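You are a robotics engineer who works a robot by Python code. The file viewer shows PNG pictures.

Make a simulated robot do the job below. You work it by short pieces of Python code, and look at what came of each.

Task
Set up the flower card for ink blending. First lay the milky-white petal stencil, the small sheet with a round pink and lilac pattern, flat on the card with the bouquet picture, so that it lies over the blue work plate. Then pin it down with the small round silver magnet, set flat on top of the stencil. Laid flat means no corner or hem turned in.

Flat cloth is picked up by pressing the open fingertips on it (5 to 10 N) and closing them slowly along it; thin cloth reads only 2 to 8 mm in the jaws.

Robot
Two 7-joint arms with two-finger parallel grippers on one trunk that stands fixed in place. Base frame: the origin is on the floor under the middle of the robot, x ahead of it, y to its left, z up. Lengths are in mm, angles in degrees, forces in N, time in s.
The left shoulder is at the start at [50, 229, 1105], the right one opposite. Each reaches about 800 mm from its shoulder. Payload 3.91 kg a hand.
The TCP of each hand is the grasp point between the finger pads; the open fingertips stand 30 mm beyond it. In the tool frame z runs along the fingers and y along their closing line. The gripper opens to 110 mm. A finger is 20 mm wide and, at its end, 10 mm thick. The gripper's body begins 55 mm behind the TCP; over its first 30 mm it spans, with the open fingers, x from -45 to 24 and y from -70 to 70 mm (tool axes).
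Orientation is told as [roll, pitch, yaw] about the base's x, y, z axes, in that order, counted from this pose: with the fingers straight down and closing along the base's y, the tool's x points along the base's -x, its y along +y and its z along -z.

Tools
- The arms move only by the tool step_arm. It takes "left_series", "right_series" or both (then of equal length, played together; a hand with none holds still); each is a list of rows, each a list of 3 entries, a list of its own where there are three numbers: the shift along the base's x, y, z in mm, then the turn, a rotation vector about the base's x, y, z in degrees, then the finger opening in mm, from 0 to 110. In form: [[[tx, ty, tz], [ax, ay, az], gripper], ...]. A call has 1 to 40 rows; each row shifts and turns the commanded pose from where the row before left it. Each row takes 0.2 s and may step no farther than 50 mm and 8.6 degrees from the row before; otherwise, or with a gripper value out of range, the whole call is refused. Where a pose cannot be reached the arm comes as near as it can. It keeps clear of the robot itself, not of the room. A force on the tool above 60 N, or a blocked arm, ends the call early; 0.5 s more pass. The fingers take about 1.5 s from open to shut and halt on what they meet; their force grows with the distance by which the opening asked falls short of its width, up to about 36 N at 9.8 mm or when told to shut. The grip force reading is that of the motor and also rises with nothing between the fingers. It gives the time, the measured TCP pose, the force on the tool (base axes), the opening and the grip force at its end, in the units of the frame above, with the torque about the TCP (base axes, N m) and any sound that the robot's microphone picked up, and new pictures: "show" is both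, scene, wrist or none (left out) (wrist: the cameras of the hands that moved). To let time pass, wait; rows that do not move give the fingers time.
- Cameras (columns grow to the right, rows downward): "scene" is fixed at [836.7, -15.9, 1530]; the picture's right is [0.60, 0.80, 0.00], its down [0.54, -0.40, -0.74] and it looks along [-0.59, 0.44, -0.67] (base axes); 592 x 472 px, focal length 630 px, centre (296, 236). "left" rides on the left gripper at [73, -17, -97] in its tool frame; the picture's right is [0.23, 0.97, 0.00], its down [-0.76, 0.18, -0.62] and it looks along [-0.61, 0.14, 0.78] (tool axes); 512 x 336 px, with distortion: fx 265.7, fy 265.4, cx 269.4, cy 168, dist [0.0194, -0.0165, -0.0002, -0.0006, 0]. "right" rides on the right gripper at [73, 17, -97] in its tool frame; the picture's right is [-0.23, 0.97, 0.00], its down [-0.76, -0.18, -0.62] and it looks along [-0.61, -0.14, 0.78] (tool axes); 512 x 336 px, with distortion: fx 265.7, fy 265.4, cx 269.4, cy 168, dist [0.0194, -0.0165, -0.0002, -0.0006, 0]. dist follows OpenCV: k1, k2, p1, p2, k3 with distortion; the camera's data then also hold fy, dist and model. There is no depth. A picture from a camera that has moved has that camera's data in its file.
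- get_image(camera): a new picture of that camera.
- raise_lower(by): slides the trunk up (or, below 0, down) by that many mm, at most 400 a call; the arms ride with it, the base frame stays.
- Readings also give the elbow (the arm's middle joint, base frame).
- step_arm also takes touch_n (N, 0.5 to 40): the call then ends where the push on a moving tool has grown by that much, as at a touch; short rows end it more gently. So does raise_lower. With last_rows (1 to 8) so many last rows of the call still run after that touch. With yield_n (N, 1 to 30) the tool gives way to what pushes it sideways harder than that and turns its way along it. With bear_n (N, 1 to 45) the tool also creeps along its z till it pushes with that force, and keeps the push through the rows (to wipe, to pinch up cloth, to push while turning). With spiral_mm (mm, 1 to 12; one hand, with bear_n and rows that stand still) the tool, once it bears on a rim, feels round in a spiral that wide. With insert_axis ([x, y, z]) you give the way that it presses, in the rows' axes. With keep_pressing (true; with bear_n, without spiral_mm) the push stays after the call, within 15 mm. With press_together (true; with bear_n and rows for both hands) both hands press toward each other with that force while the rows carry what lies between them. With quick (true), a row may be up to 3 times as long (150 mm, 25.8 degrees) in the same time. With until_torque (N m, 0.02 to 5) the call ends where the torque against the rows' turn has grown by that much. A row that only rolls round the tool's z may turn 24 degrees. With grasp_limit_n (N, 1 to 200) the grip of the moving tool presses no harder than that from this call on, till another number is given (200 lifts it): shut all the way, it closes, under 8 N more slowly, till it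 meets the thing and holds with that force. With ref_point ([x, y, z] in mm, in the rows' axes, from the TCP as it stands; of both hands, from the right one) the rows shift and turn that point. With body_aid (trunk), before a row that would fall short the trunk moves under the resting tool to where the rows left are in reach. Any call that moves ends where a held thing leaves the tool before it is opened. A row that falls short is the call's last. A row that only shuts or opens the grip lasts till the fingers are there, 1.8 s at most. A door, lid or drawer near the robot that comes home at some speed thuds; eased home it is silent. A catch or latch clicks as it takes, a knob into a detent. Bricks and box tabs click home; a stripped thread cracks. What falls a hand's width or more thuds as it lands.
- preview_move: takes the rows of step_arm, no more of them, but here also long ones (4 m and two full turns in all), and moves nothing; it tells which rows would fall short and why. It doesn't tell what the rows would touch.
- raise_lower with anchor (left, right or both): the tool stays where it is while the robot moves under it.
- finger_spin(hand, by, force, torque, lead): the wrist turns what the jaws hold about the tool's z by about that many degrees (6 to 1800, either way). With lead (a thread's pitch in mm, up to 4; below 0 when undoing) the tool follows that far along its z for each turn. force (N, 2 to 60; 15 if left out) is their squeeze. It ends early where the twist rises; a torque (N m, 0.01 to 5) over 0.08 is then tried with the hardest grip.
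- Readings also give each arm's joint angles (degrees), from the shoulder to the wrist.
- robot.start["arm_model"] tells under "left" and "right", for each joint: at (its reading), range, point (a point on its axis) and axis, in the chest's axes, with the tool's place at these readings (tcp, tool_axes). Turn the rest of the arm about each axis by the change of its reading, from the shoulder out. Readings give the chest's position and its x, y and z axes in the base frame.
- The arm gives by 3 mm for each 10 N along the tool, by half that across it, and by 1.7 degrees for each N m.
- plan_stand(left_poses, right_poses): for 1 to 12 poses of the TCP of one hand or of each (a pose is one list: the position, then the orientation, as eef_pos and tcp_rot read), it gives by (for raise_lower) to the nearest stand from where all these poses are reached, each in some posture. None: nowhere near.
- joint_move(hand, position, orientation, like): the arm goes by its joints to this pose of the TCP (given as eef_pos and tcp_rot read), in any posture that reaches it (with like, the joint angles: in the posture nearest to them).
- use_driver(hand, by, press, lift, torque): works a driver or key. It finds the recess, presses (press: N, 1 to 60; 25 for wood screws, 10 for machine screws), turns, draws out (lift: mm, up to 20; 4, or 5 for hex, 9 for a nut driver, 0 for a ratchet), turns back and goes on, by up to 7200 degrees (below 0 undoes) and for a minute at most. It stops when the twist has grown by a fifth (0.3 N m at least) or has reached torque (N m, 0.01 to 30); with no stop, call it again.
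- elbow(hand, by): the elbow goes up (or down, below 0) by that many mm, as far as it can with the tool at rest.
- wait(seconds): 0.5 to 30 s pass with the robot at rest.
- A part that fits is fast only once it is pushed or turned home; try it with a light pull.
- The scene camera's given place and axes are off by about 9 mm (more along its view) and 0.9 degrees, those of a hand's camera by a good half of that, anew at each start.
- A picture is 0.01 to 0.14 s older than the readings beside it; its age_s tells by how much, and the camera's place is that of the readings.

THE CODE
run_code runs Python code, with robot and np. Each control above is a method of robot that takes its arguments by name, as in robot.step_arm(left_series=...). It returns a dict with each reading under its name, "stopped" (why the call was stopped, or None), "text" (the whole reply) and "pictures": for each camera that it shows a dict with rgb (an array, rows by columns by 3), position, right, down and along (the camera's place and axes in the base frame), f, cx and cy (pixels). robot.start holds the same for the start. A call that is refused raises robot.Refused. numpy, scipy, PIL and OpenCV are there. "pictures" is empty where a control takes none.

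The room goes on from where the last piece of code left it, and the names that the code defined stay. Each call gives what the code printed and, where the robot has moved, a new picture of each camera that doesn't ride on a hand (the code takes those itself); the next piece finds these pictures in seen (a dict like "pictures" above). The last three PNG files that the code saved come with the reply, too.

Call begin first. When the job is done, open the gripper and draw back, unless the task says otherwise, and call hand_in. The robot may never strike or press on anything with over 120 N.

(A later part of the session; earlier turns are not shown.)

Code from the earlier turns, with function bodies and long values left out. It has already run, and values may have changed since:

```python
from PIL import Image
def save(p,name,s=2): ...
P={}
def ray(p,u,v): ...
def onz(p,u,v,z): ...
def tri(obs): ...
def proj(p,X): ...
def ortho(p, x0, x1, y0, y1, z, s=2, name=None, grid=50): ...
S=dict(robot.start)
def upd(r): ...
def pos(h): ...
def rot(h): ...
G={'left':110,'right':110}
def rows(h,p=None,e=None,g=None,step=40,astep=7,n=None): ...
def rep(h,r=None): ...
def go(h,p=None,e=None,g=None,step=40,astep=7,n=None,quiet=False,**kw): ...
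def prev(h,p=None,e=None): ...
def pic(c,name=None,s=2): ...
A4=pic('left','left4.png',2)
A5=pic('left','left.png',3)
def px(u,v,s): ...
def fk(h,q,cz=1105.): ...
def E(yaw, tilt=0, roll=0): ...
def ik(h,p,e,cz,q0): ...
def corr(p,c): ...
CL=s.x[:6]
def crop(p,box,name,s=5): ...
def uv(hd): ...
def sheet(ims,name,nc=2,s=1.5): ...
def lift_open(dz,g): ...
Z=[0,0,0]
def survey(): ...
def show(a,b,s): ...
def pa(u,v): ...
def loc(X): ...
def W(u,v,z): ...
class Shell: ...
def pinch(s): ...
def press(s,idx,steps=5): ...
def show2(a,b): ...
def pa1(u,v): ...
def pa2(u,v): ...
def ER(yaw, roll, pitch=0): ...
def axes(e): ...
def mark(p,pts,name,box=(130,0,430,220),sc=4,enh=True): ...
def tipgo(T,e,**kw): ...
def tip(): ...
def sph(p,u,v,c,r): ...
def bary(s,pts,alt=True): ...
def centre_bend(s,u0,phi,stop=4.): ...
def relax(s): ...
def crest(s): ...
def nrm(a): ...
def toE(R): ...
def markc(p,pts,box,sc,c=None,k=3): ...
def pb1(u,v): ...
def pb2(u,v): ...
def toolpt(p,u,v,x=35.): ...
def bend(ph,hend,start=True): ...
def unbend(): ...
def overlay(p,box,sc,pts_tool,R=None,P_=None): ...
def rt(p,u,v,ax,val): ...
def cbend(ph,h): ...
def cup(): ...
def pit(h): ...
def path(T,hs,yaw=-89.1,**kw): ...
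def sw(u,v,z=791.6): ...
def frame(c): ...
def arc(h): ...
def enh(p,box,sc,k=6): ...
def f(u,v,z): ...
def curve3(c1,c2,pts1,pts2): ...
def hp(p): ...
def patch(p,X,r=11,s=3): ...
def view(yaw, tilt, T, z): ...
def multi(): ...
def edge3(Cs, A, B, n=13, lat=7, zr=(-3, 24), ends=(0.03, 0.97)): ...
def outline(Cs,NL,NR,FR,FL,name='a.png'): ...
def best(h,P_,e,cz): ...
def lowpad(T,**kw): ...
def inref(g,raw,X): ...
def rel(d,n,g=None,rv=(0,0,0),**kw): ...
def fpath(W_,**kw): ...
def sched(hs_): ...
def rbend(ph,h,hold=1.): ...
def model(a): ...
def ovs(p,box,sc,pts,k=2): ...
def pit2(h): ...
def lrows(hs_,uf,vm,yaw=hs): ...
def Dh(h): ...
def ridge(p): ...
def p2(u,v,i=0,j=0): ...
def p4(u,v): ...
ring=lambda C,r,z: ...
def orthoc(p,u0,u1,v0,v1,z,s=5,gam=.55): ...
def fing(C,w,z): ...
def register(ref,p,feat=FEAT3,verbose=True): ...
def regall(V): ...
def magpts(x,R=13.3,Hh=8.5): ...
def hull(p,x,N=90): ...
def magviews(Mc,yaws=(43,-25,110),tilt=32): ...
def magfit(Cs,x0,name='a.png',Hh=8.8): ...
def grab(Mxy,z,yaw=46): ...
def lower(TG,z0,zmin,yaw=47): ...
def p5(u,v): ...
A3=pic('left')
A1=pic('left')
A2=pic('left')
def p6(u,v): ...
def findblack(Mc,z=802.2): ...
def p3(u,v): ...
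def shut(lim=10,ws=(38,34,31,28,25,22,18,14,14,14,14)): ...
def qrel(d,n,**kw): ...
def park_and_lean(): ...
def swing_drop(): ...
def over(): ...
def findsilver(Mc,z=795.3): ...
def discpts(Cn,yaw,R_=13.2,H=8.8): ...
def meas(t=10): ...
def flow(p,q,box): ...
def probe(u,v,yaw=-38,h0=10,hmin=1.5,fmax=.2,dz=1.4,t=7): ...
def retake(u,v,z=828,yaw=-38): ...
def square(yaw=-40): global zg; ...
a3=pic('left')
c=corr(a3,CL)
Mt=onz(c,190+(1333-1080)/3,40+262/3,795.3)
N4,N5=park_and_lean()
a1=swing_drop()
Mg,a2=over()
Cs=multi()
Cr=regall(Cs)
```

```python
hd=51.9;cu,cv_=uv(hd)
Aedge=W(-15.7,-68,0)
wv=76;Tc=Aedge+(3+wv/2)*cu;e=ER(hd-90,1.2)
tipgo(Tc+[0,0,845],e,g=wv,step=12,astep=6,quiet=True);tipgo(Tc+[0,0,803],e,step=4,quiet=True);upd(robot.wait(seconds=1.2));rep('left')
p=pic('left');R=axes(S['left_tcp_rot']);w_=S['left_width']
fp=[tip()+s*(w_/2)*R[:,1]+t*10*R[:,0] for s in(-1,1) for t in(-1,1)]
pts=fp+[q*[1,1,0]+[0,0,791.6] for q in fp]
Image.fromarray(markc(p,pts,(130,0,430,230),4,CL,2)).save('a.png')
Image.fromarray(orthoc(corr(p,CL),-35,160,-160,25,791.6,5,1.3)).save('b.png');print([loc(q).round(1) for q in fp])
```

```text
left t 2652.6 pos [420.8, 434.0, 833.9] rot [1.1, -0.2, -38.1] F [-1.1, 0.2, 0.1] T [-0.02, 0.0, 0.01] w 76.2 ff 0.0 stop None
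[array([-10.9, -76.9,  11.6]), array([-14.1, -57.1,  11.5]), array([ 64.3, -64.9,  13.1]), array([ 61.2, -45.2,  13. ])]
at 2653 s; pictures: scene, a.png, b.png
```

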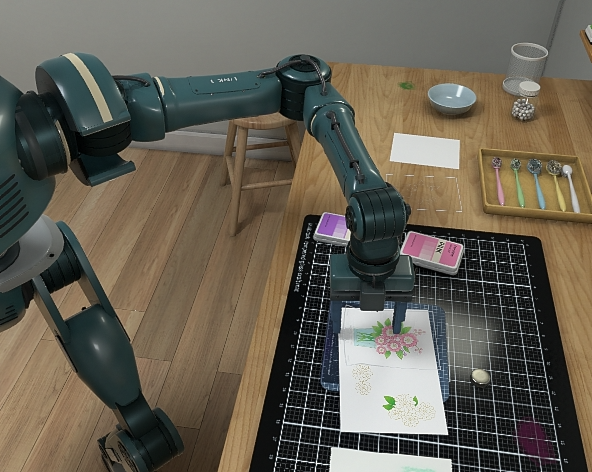

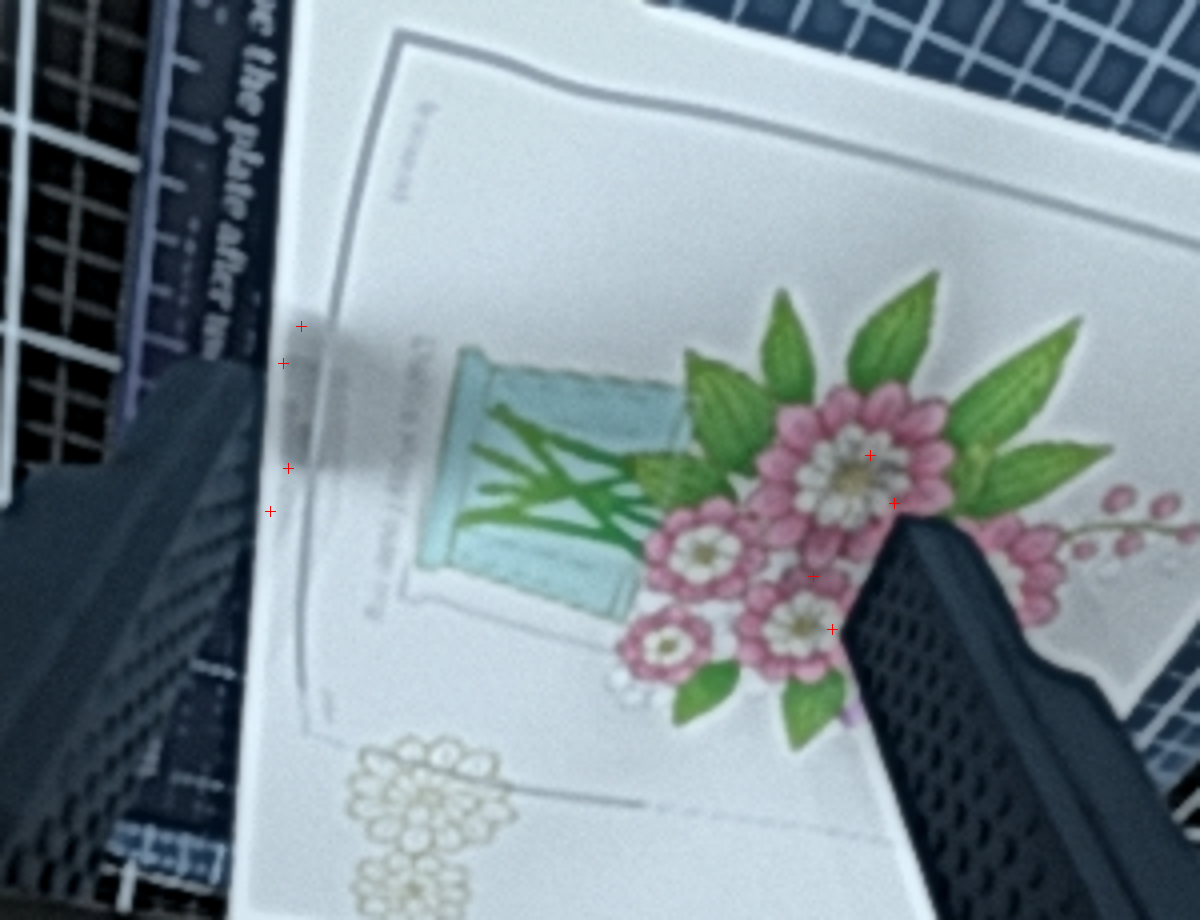

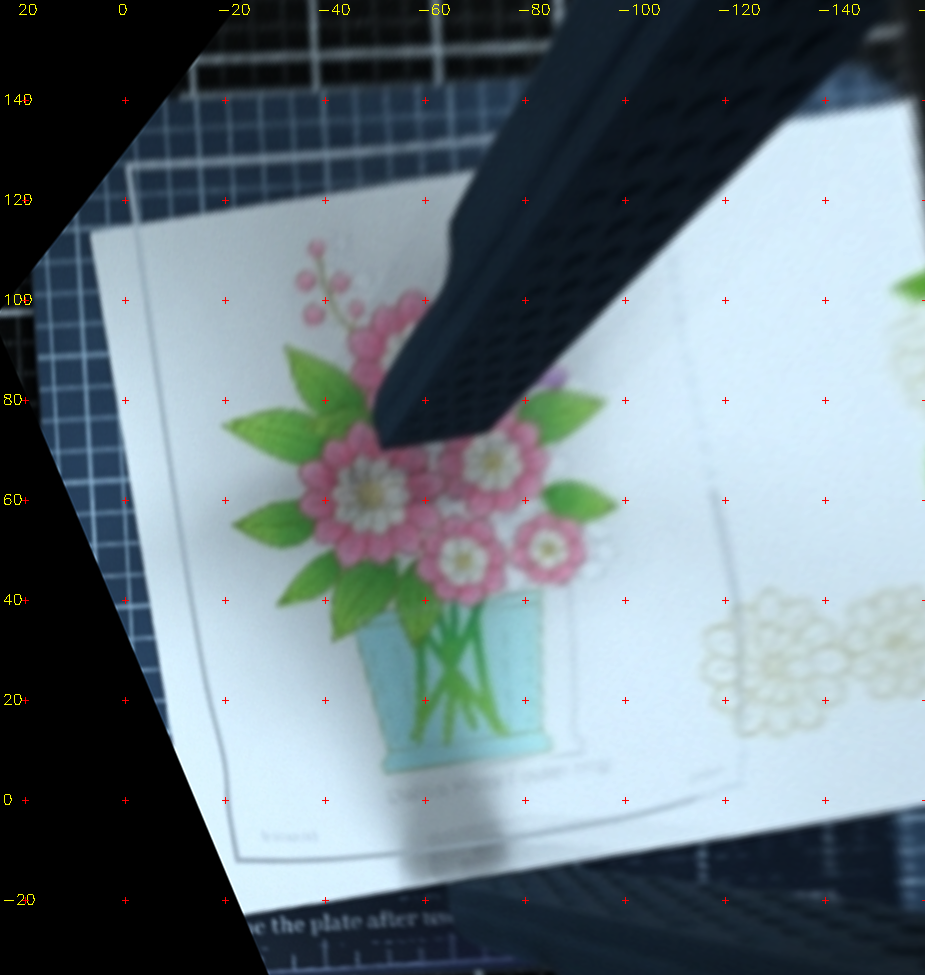

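```python
qrel(2.0*cu,4);upd(robot.wait(seconds=5));F_0=np.array(S['left_mean force']);print(F_0,[k for k in S if 'left' in k])
upd(robot.step_arm(left_series=[[[0,0,-.8],Z,wv]]*8,touch_n=1.6));print(S['stopped'],loc(tip()))
upd(robot.step_arm(left_series=[[[0,0,-.25],Z,wv]]*36,touch_n=1.5));print(S['stopped'],loc(tip()))
upd(robot.wait(seconds=4));print(S['left_mean force'],S['left_torque'] if 'left_torque' in S else '');rep('left')
p=pic('left');Image.fromarray(markc(p,[],(130,0,480,230),4,CL,2)).save('a.png')
```

```text
[-0.01 -0.05  0.04] ['left_eef_pos', 'left_tcp_rot', 'left_force', 'left_ft_torque', 'left_width', 'left_finger_force', 'left_joint angles', 'left_elbow', 'trunk travel left (down, up)', "left joints allow a turn about the tool's z of", 'left hand out of reach, approached as far as the arm can', 'stopped in row 19 (left hand)', 'left_mean force', 'stopped in row 11 (left hand)', 'stopped in row 12 (left hand)', 'left_still pressing with', 'stopped in row 3 (left hand)', 'stopped in row 10 (left hand)', 'stopped in row 7 (left hand)', 'stopped in row 36 (left hand)', 'stopped in row 29 (left hand)', 'stopped in row 28 (left hand)', 'stopped in row 35 (left hand)', 'stopped in row 27 (left hand)', 'stopped in row 24 (left hand)', 'stopped in row 31 (left hand)', 'stopped in row 16 (left hand)', 'stopped in row 21 (left hand)', 'stopped in row 32 (left hand)', 'stopped in row 33 (left hand)', 'stopped in row 17 (left hand)', 'stopped in row 20 (left hand)', 'stopped in row 23 (left hand)']
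None [ 26.38 -61.56   7.51]
stopped in row 30 (left hand): the force on the tool changed by as much as was asked; the commanded pose now lies on the row's line, as far along as the tool got [ 27.43 -62.1    0.4 ]
[-0.26, 0.1, 0.19] 
left t 2671.0 pos [423.4, 434.7, 822.0] rot [1.0, -0.2, -38.1] F [-0.4, -0.4, -0.1] T [-0.05, 0.05, 0.01] w 76.2 ff 0.0 stop None
at 2671 s; pictures: scene, a.png
```

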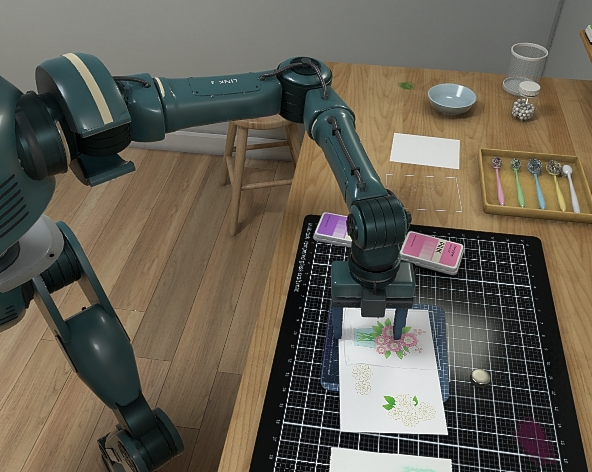

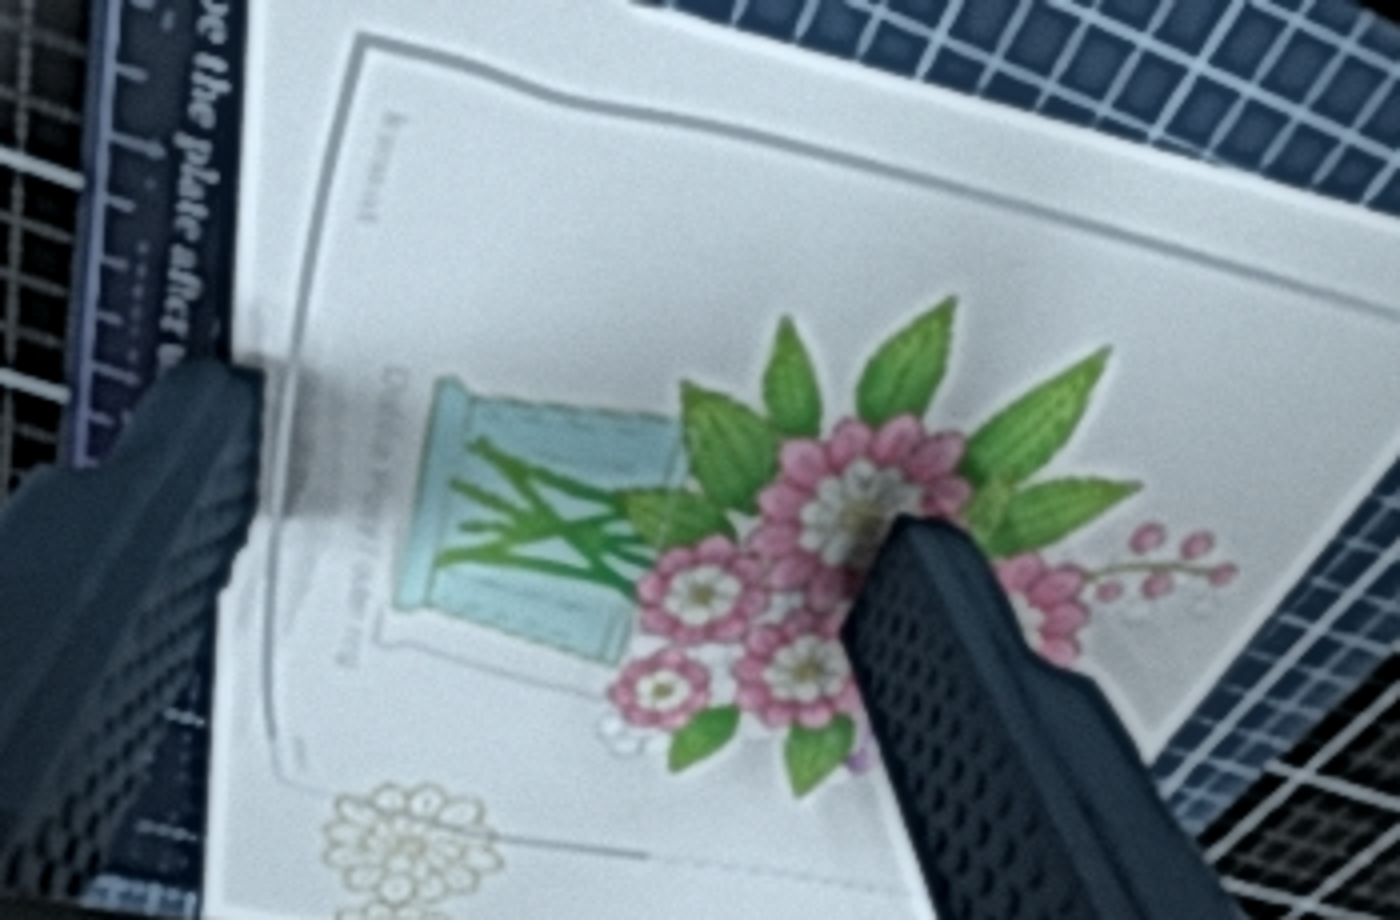

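```python
qrel([0,0,1.],2);qrel(-2*cu,4);upd(robot.wait(seconds=.6));p0=pic('left')
upd(robot.step_arm(left_series=[[Z,Z,wv]]*6,bear_n=2));rep('left');p1=pic('left')
d1=list(map(float,1.75*cu))
upd(robot.step_arm(left_series=[[Z,Z,wv]]*2+[[d1,Z,wv-3.5]]+[[Z,Z,wv-3.5]]*3+[[d1,Z,wv-7]]+[[Z,Z,wv-7]]*3,bear_n=2));G['left']=wv-7;rep('left');p2=pic('left')
sheet([markc(p,[],(130,0,480,230),2,CL,2) for p in (p0,p1,p2)],'a.png',2,1.2)
```

```text
left t 2674.5 pos [421.8, 433.4, 822.3] rot [0.9, -0.2, -38.0] F [-0.3, -0.7, 2.4] T [-0.02, 0.02, -0.03] w 76.2 ff 0.0 stop None
left t 2676.8 pos [423.7, 434.5, 821.1] rot [1.3, -0.1, -38.2] F [-0.7, -0.7, 2.3] T [-0.08, 0.08, -0.03] w 68.9 ff 0.0 stop None
at 2677 s; pictures: scene, a.png
```

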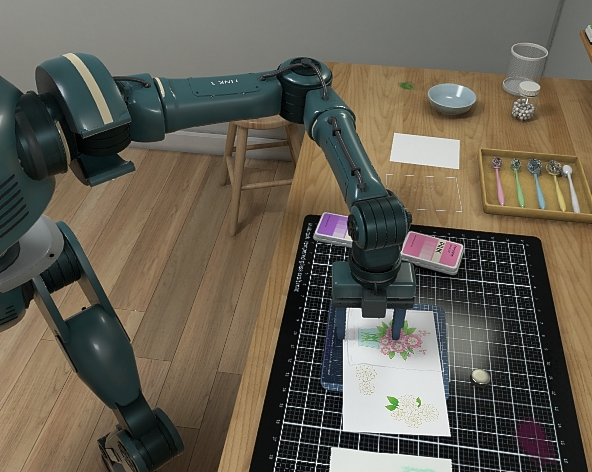

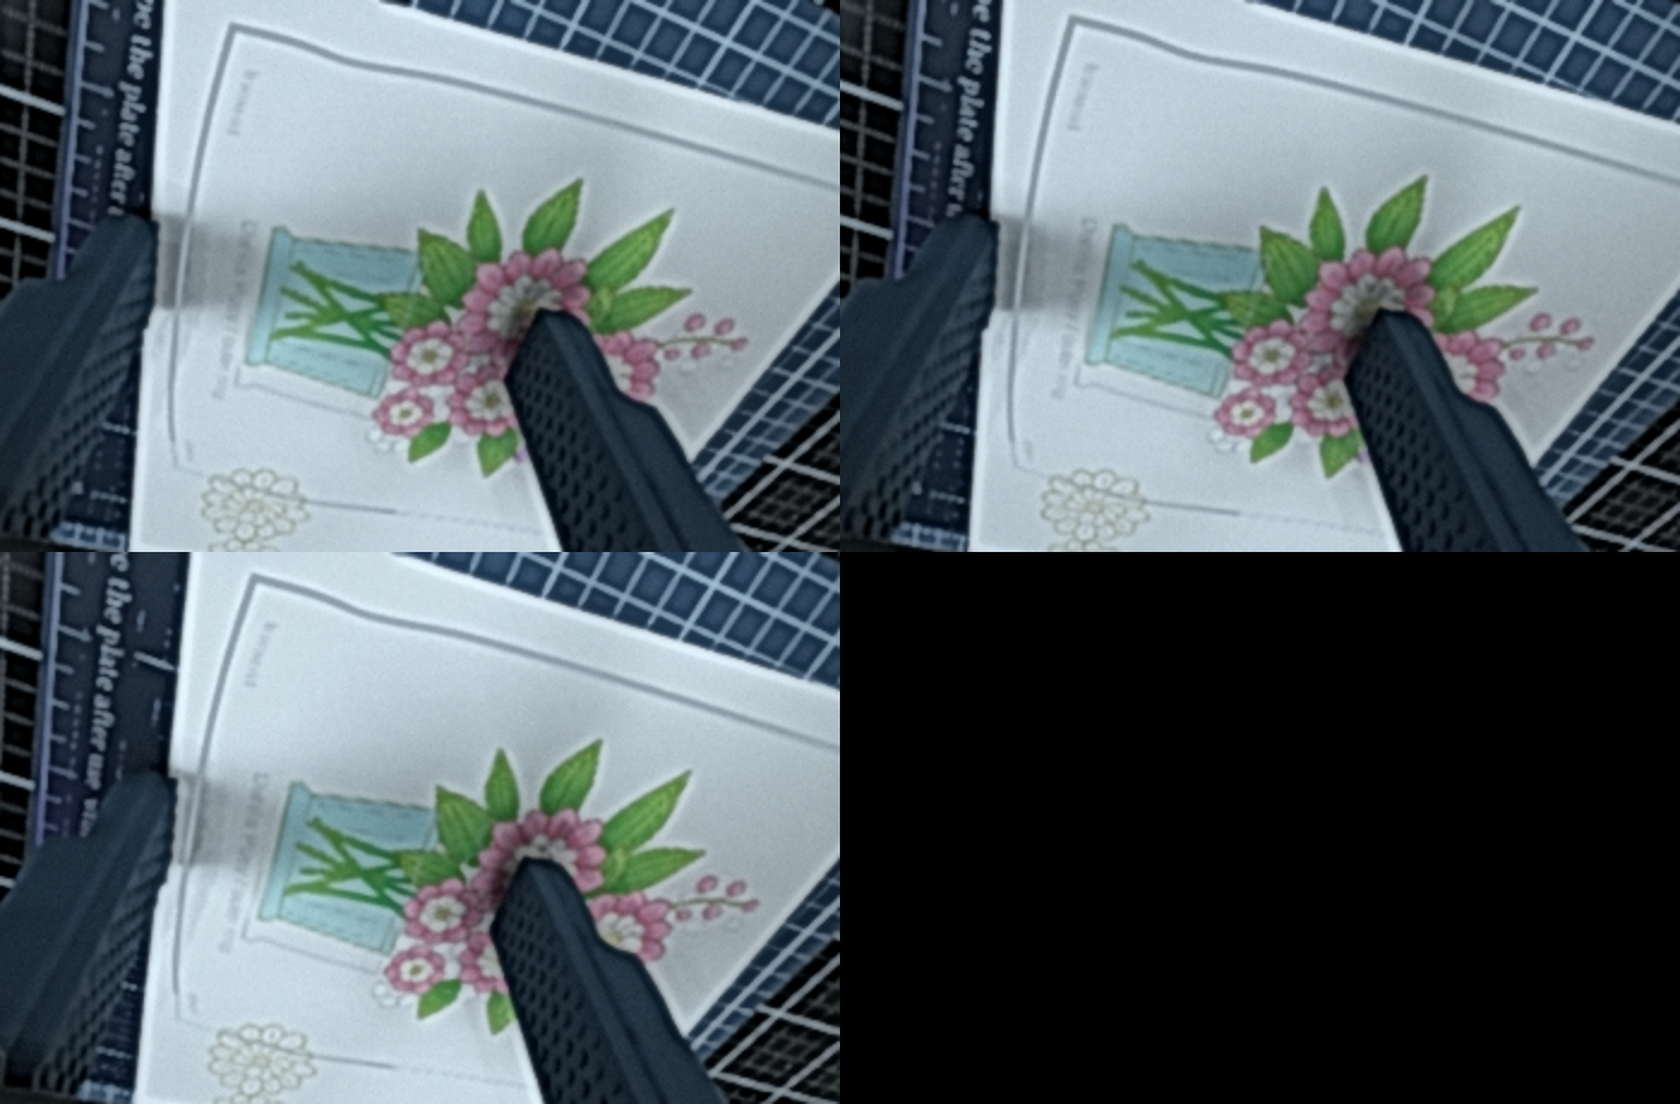

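```python
xh=uv(hd-90)[0]
def split():
    upd(robot.wait(seconds=1.5));F=np.array(S['left_mean force']);Ts=[]
    for i in range(4):
        upd(robot.step_arm(left_series=[[Z,Z,G['left']]]*1));Ts.append(np.array(S['left_ft_torque'])@xh)
    T=np.mean(Ts)-0.030*(F@cu);arm=(S['left_width']/2+4)/1000
    print('roll',S['left_tcp_rot'][0],'z',loc(tip())[2].round(1),'F',F,'T',round(T,3),'A,B',round(F[2]/2-T/arm/2,2),round(F[2]/2+T/arm/2,2));return F[2]/2-T/arm/2,F[2]/2+T/arm/2
for k in range(4):
    upd(robot.step_arm(left_series=[[Z,list(map(float,-.25*xh)),G['left']]]*2+[[Z,Z,G['left']]]*6,bear_n=3,keep_pressing=True));A_,B_=split()
    if B_>.9: break
p1=pic('left');Image.fromarray(markc(p1,[],(130,0,480,230),3,CL,2)).save('a.png')
```

```text
roll 0.6 z -0.9 F [0.03 0.54 2.83] T -0.107 A,B 2.81 0.02
roll 0.4 z -1.3 F [-0.26  0.03  2.63] T 0.101 A,B -0.0 2.63
at 2686 s; pictures: scene, a.png
```

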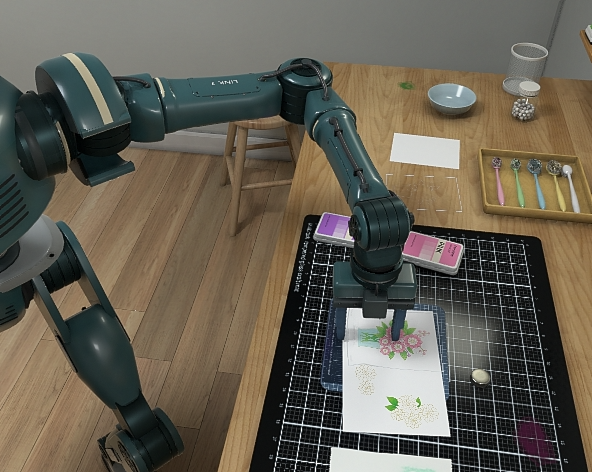

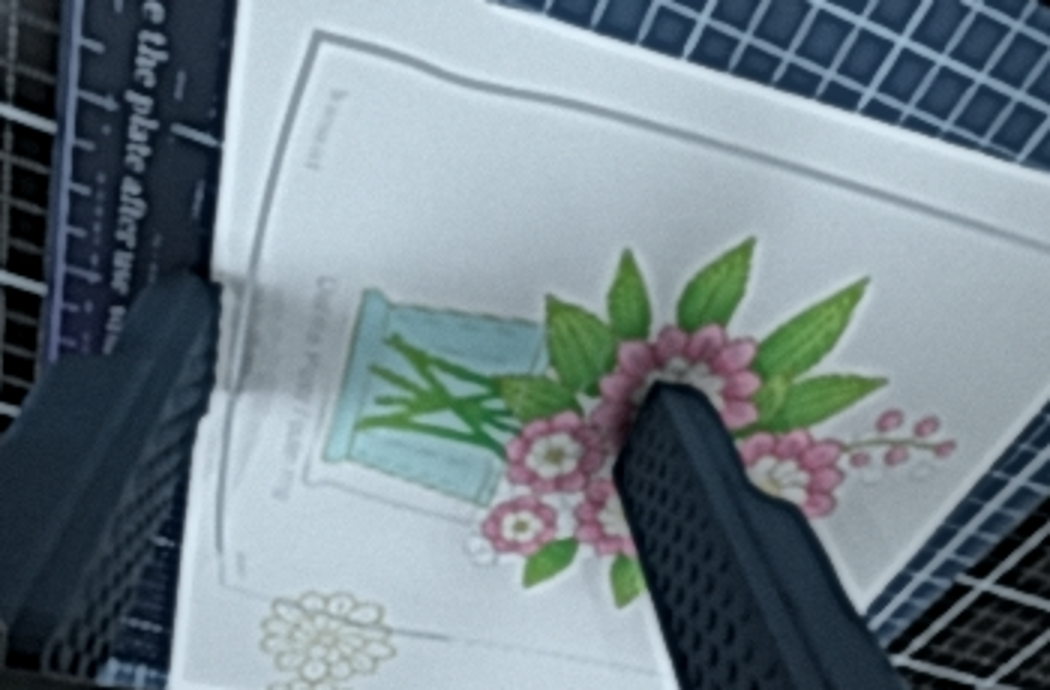

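```python
dr=.25
for k in range(4):
    upd(robot.step_arm(left_series=[[Z,list(map(float,dr/2*xh)),G['left']]]*2+[[Z,Z,G['left']]]*7,bear_n=5.5,keep_pressing=True));A_,B_=split()
    if B_>1.2 and A_>2.2: break
    dr=.12 if A_<=2.2 else -.12
```

```text
roll 0.4 z -1.4 F [-0.51  0.37  4.6 ] T 0.139 A,B 0.48 4.12
roll 0.9 z -1.7 F [-1.22 -0.27  6.62] T 0.215 A,B 0.51 6.11
roll 0.8 z -1.6 F [-0.76  0.09  4.91] T 0.152 A,B 0.48 4.43
roll 1.0 z -1.7 F [-0.56 -0.02  4.8 ] T 0.103 A,B 1.06 3.74
at 2705 s; pictures: scene
```

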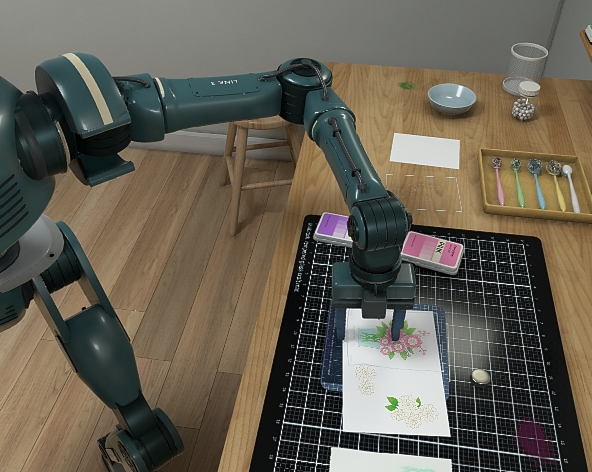

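```python
p0=pic('left');w0=G['left'];d1=list(map(float,-1.75*cu))
upd(robot.step_arm(left_series=[[Z,Z,w0]]*1+[[d1,Z,w0-3.5]]+[[Z,Z,w0-3.5]]*4,bear_n=3.5,keep_pressing=True));G['left']=w0-3.5;rep('left');p1=pic('left')
sheet([markc(p,[],(130,0,480,230),2,CL,2) for p in (p0,p1)],'a.png',2,1.3)
```

```text
left t 2706.0 pos [422.7, 434.5, 821.4] rot [0.7, -0.2, -38.1] F [-0.2, 1.2, 5.5] T [-0.09, 0.1, 0.02] w 64.9 ff 0.0 stop None
at 2706 s; pictures: scene, a.png
```

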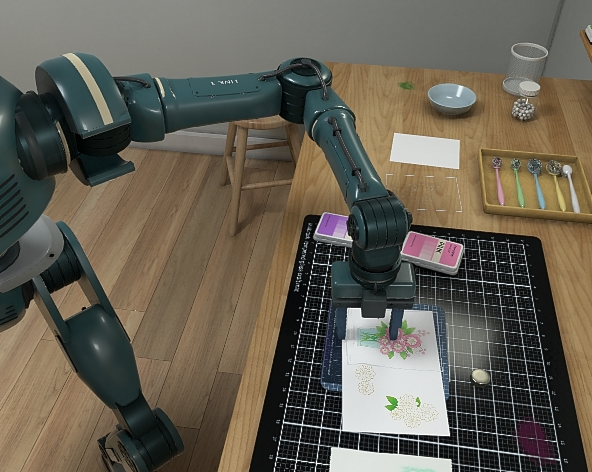

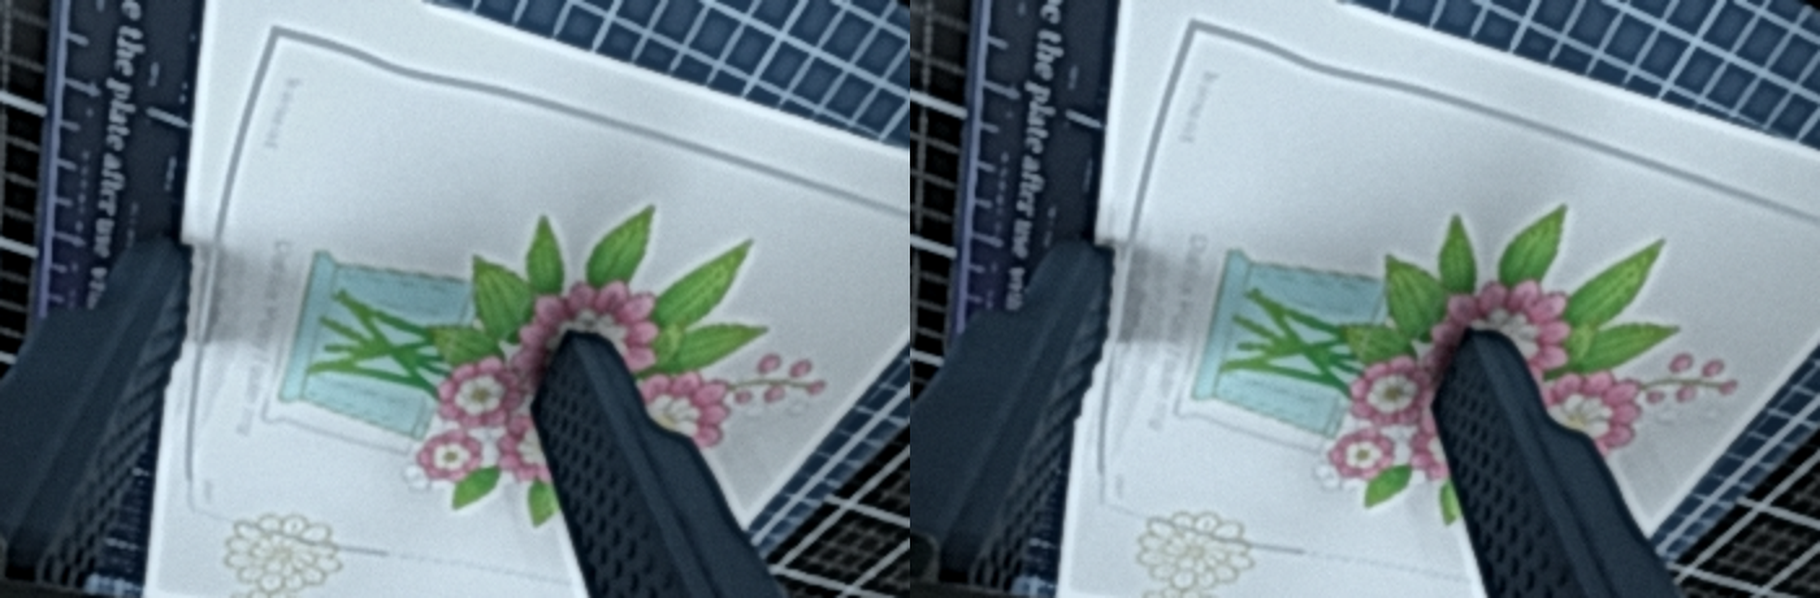

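```python
qrel([0,0,3.],6);qrel([0,0,40.],6)
go('left',W(90,-55,880),E(10,3),g=60,step=10,astep=6,quiet=True)
tipgo(W(158,-50,830),E(50,6),g=60,step=10,astep=6,quiet=True);upd(robot.wait(seconds=1.2));rep('left')
p=pic('left');Image.fromarray(orthoc(corr(p,CL),60,190,-160,25,791.6,6,1.)).save('b.png')
Image.fromarray(markc(p,[],(100,0,450,230),3,CL,2)).save('a.png')
```

```text
left t 2714.3 pos [508.5, 529.9, 860.0] rot [0.0, -6.1, 49.8] F [-0.3, -0.2, -0.4] T [-0.02, -0.02, 0.0] w 60.2 ff 0.0 stop None
at 2714 s; pictures: scene, b.png, a.png
```

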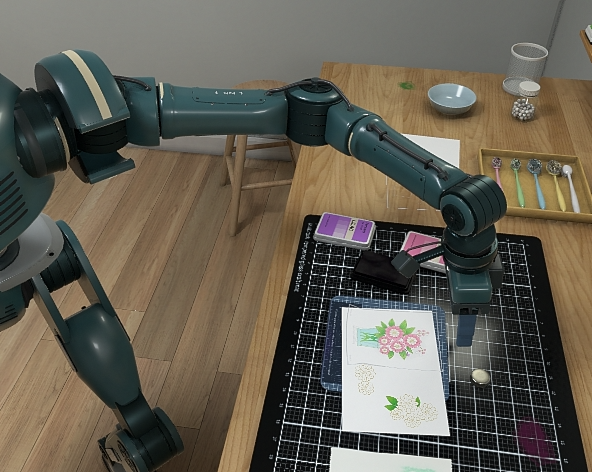

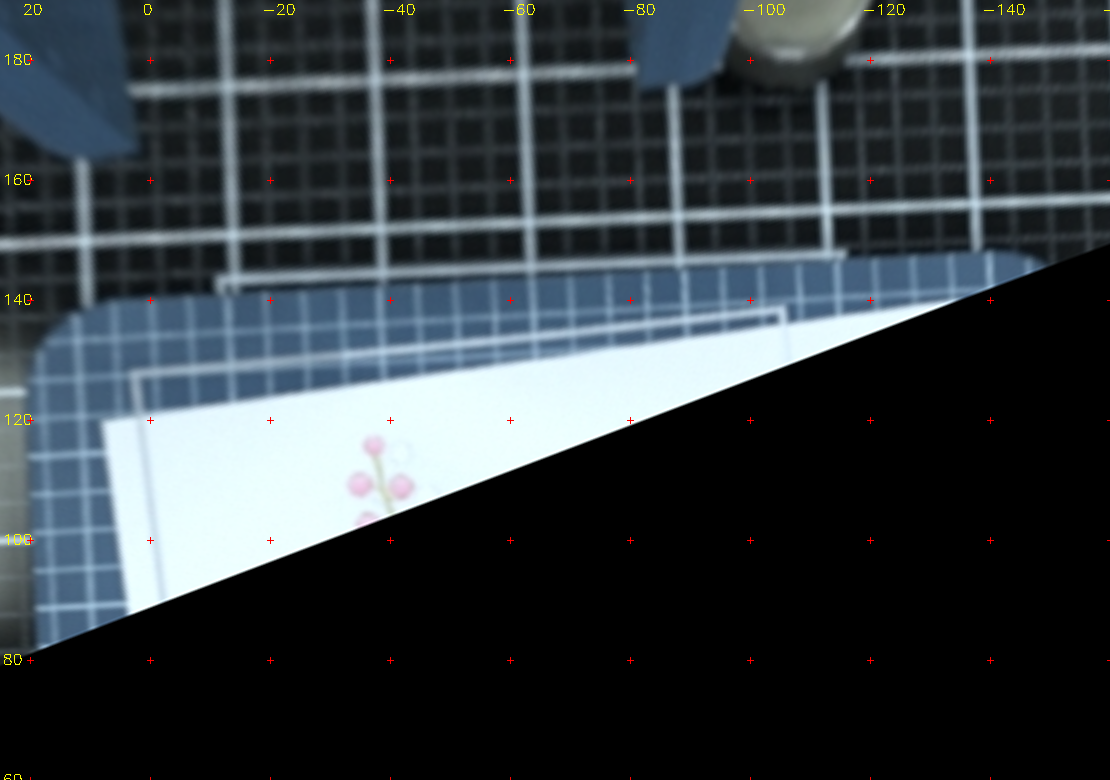

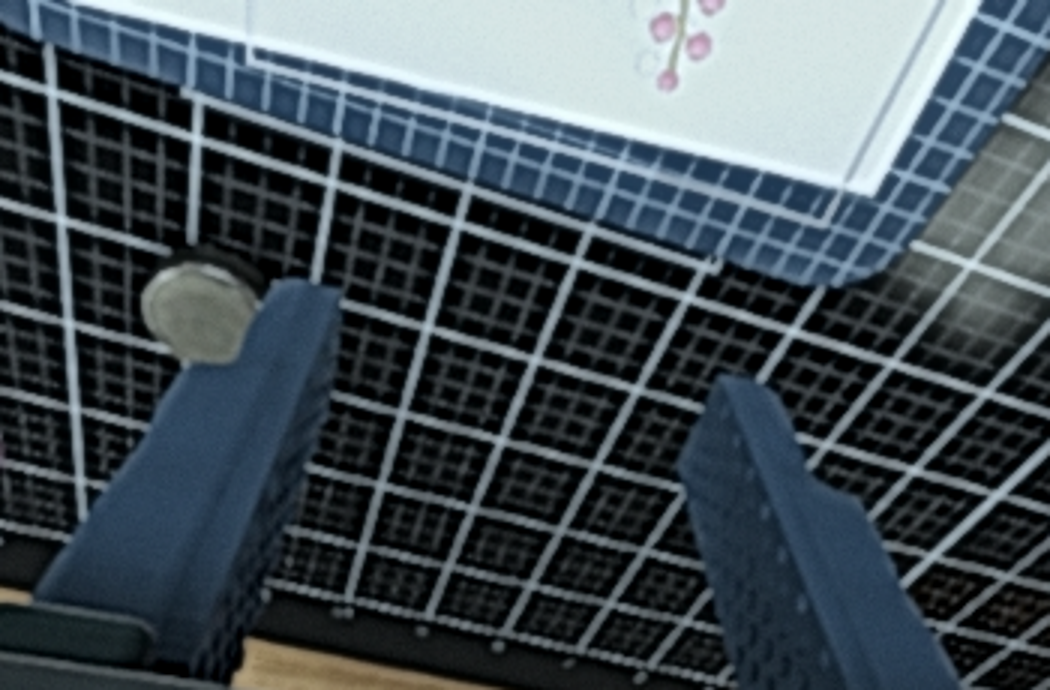

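```python
print(P.keys())
Image.fromarray(P['scene']['rgb']).resize((1480,1180),Image.BICUBIC).save('a.png')
r_=pic('right')
sheet([P[k]['rgb'] for k in ('left','right') if k in P]+[r_['rgb']],'b.png',2,1.6)
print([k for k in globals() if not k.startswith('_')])
```

```text
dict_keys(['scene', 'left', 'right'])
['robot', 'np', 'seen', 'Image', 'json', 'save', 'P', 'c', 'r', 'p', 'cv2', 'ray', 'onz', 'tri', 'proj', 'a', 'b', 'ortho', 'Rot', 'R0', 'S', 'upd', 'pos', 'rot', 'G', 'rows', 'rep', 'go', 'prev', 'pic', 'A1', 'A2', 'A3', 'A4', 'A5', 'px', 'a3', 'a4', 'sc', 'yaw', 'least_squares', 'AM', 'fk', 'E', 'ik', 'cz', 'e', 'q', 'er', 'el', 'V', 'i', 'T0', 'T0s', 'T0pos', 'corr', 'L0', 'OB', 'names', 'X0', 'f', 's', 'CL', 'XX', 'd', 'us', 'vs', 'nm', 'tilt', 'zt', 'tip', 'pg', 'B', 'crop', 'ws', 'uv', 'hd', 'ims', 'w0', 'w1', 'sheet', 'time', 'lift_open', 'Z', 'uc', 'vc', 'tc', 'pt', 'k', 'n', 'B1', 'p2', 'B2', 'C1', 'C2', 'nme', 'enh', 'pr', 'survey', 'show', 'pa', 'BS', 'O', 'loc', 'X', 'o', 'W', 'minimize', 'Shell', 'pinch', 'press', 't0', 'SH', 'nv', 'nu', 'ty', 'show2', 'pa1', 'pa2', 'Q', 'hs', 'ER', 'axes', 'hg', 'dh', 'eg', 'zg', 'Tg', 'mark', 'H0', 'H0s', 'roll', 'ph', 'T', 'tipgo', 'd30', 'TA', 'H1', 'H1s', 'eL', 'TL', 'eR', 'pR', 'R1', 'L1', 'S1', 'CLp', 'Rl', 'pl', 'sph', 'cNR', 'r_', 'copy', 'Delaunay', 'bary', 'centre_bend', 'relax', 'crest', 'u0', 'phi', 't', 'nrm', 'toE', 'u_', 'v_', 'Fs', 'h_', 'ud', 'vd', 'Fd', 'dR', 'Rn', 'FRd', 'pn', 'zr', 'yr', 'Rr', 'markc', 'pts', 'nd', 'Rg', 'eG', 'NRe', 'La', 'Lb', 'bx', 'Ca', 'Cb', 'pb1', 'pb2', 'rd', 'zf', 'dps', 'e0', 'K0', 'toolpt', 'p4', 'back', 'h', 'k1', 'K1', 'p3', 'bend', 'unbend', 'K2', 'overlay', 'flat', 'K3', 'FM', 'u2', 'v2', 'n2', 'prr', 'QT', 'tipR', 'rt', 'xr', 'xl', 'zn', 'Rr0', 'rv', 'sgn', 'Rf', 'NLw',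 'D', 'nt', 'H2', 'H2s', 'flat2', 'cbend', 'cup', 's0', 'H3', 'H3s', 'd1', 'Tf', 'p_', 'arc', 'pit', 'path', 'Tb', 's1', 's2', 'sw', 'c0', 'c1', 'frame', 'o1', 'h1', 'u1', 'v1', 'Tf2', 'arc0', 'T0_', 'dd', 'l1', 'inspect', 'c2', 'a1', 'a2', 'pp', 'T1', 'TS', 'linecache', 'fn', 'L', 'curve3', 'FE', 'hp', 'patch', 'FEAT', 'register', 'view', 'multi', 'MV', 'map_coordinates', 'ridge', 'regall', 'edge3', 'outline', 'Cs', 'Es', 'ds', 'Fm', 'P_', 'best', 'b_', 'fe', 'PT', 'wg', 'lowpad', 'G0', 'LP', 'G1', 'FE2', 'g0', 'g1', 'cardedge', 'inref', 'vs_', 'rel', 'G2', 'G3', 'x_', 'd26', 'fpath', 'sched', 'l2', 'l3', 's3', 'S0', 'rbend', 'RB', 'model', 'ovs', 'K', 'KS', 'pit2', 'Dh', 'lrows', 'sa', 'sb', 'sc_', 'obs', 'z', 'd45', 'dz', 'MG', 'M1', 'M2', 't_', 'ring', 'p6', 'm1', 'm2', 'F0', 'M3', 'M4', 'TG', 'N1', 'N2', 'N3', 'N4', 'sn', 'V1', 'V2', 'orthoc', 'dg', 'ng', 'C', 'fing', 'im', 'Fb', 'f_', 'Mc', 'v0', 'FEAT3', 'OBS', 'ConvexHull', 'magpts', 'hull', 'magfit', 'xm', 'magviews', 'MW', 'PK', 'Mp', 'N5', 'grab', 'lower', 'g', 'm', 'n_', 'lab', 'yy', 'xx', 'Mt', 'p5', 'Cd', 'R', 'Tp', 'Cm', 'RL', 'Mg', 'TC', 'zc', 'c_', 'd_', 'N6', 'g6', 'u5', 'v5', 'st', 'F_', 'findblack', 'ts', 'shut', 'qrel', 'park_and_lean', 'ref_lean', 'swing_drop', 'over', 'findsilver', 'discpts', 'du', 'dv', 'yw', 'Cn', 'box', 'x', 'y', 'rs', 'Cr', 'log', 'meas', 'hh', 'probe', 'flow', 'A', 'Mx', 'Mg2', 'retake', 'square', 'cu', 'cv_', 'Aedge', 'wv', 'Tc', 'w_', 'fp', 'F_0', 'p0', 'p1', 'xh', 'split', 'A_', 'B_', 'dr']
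at 2714 s; pictures: a.png, b.png
```

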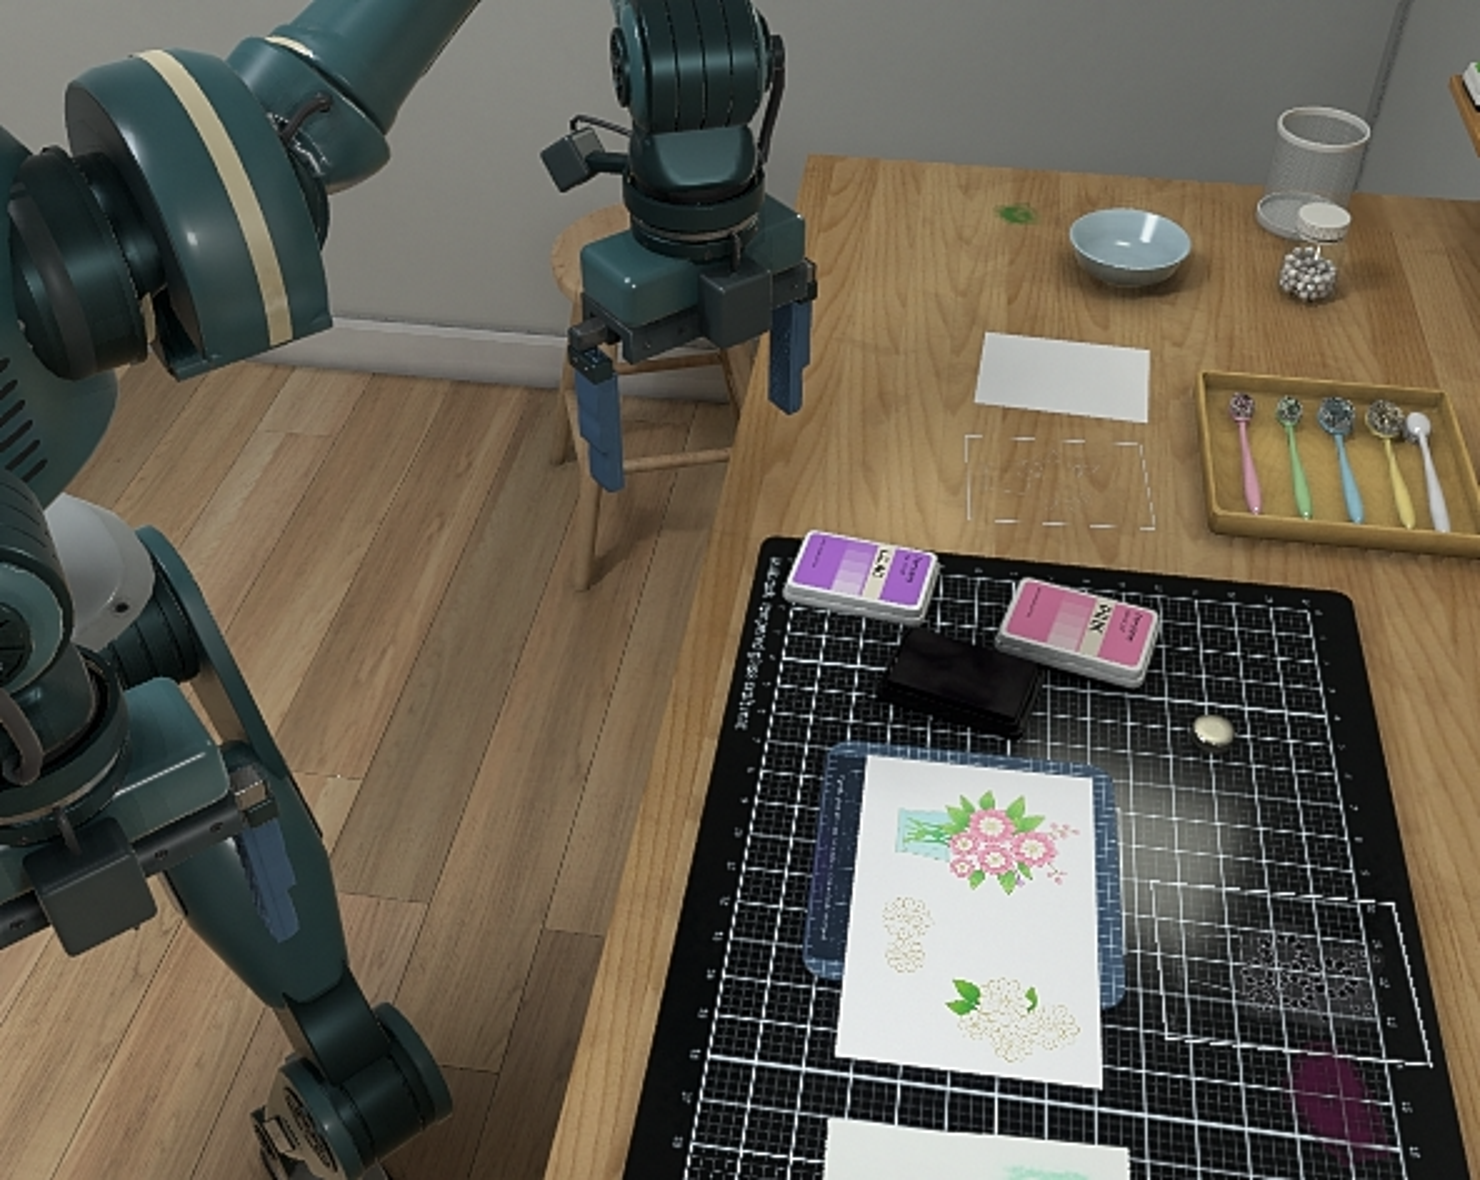

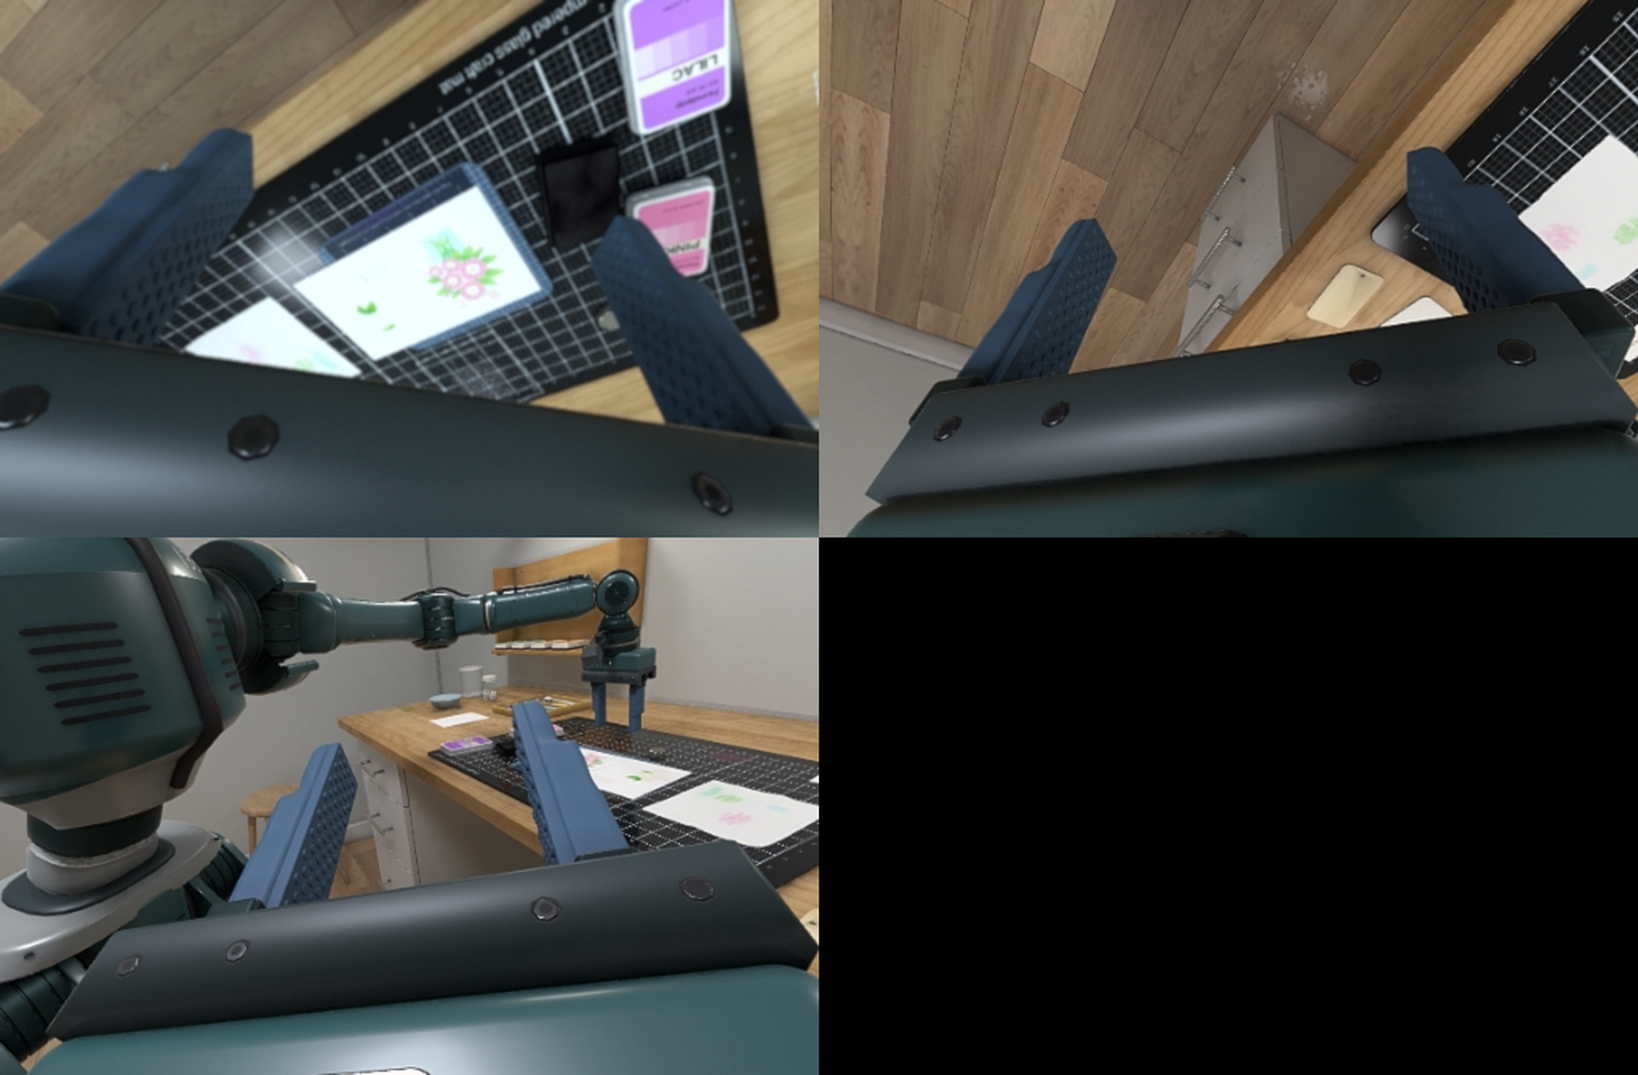

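```python
L_=[q for q in (A1,A2,A3,A4,A5) if isinstance(q,dict) and 'rgb' in q]
print(len(L_),[np.round(q['position']) for q in L_])
sheet([q['rgb'] for q in L_ if q['rgb'].shape[0]==336],'a.png',2,1.8)
```

```text
5 [array([467., 603., 810.]), array([467., 603., 810.]), array([419., 272., 983.]), array([ 406.,  461., 1054.]), array([ 197.,  627., 1027.])]
at 2714 s; pictures: a.png
```

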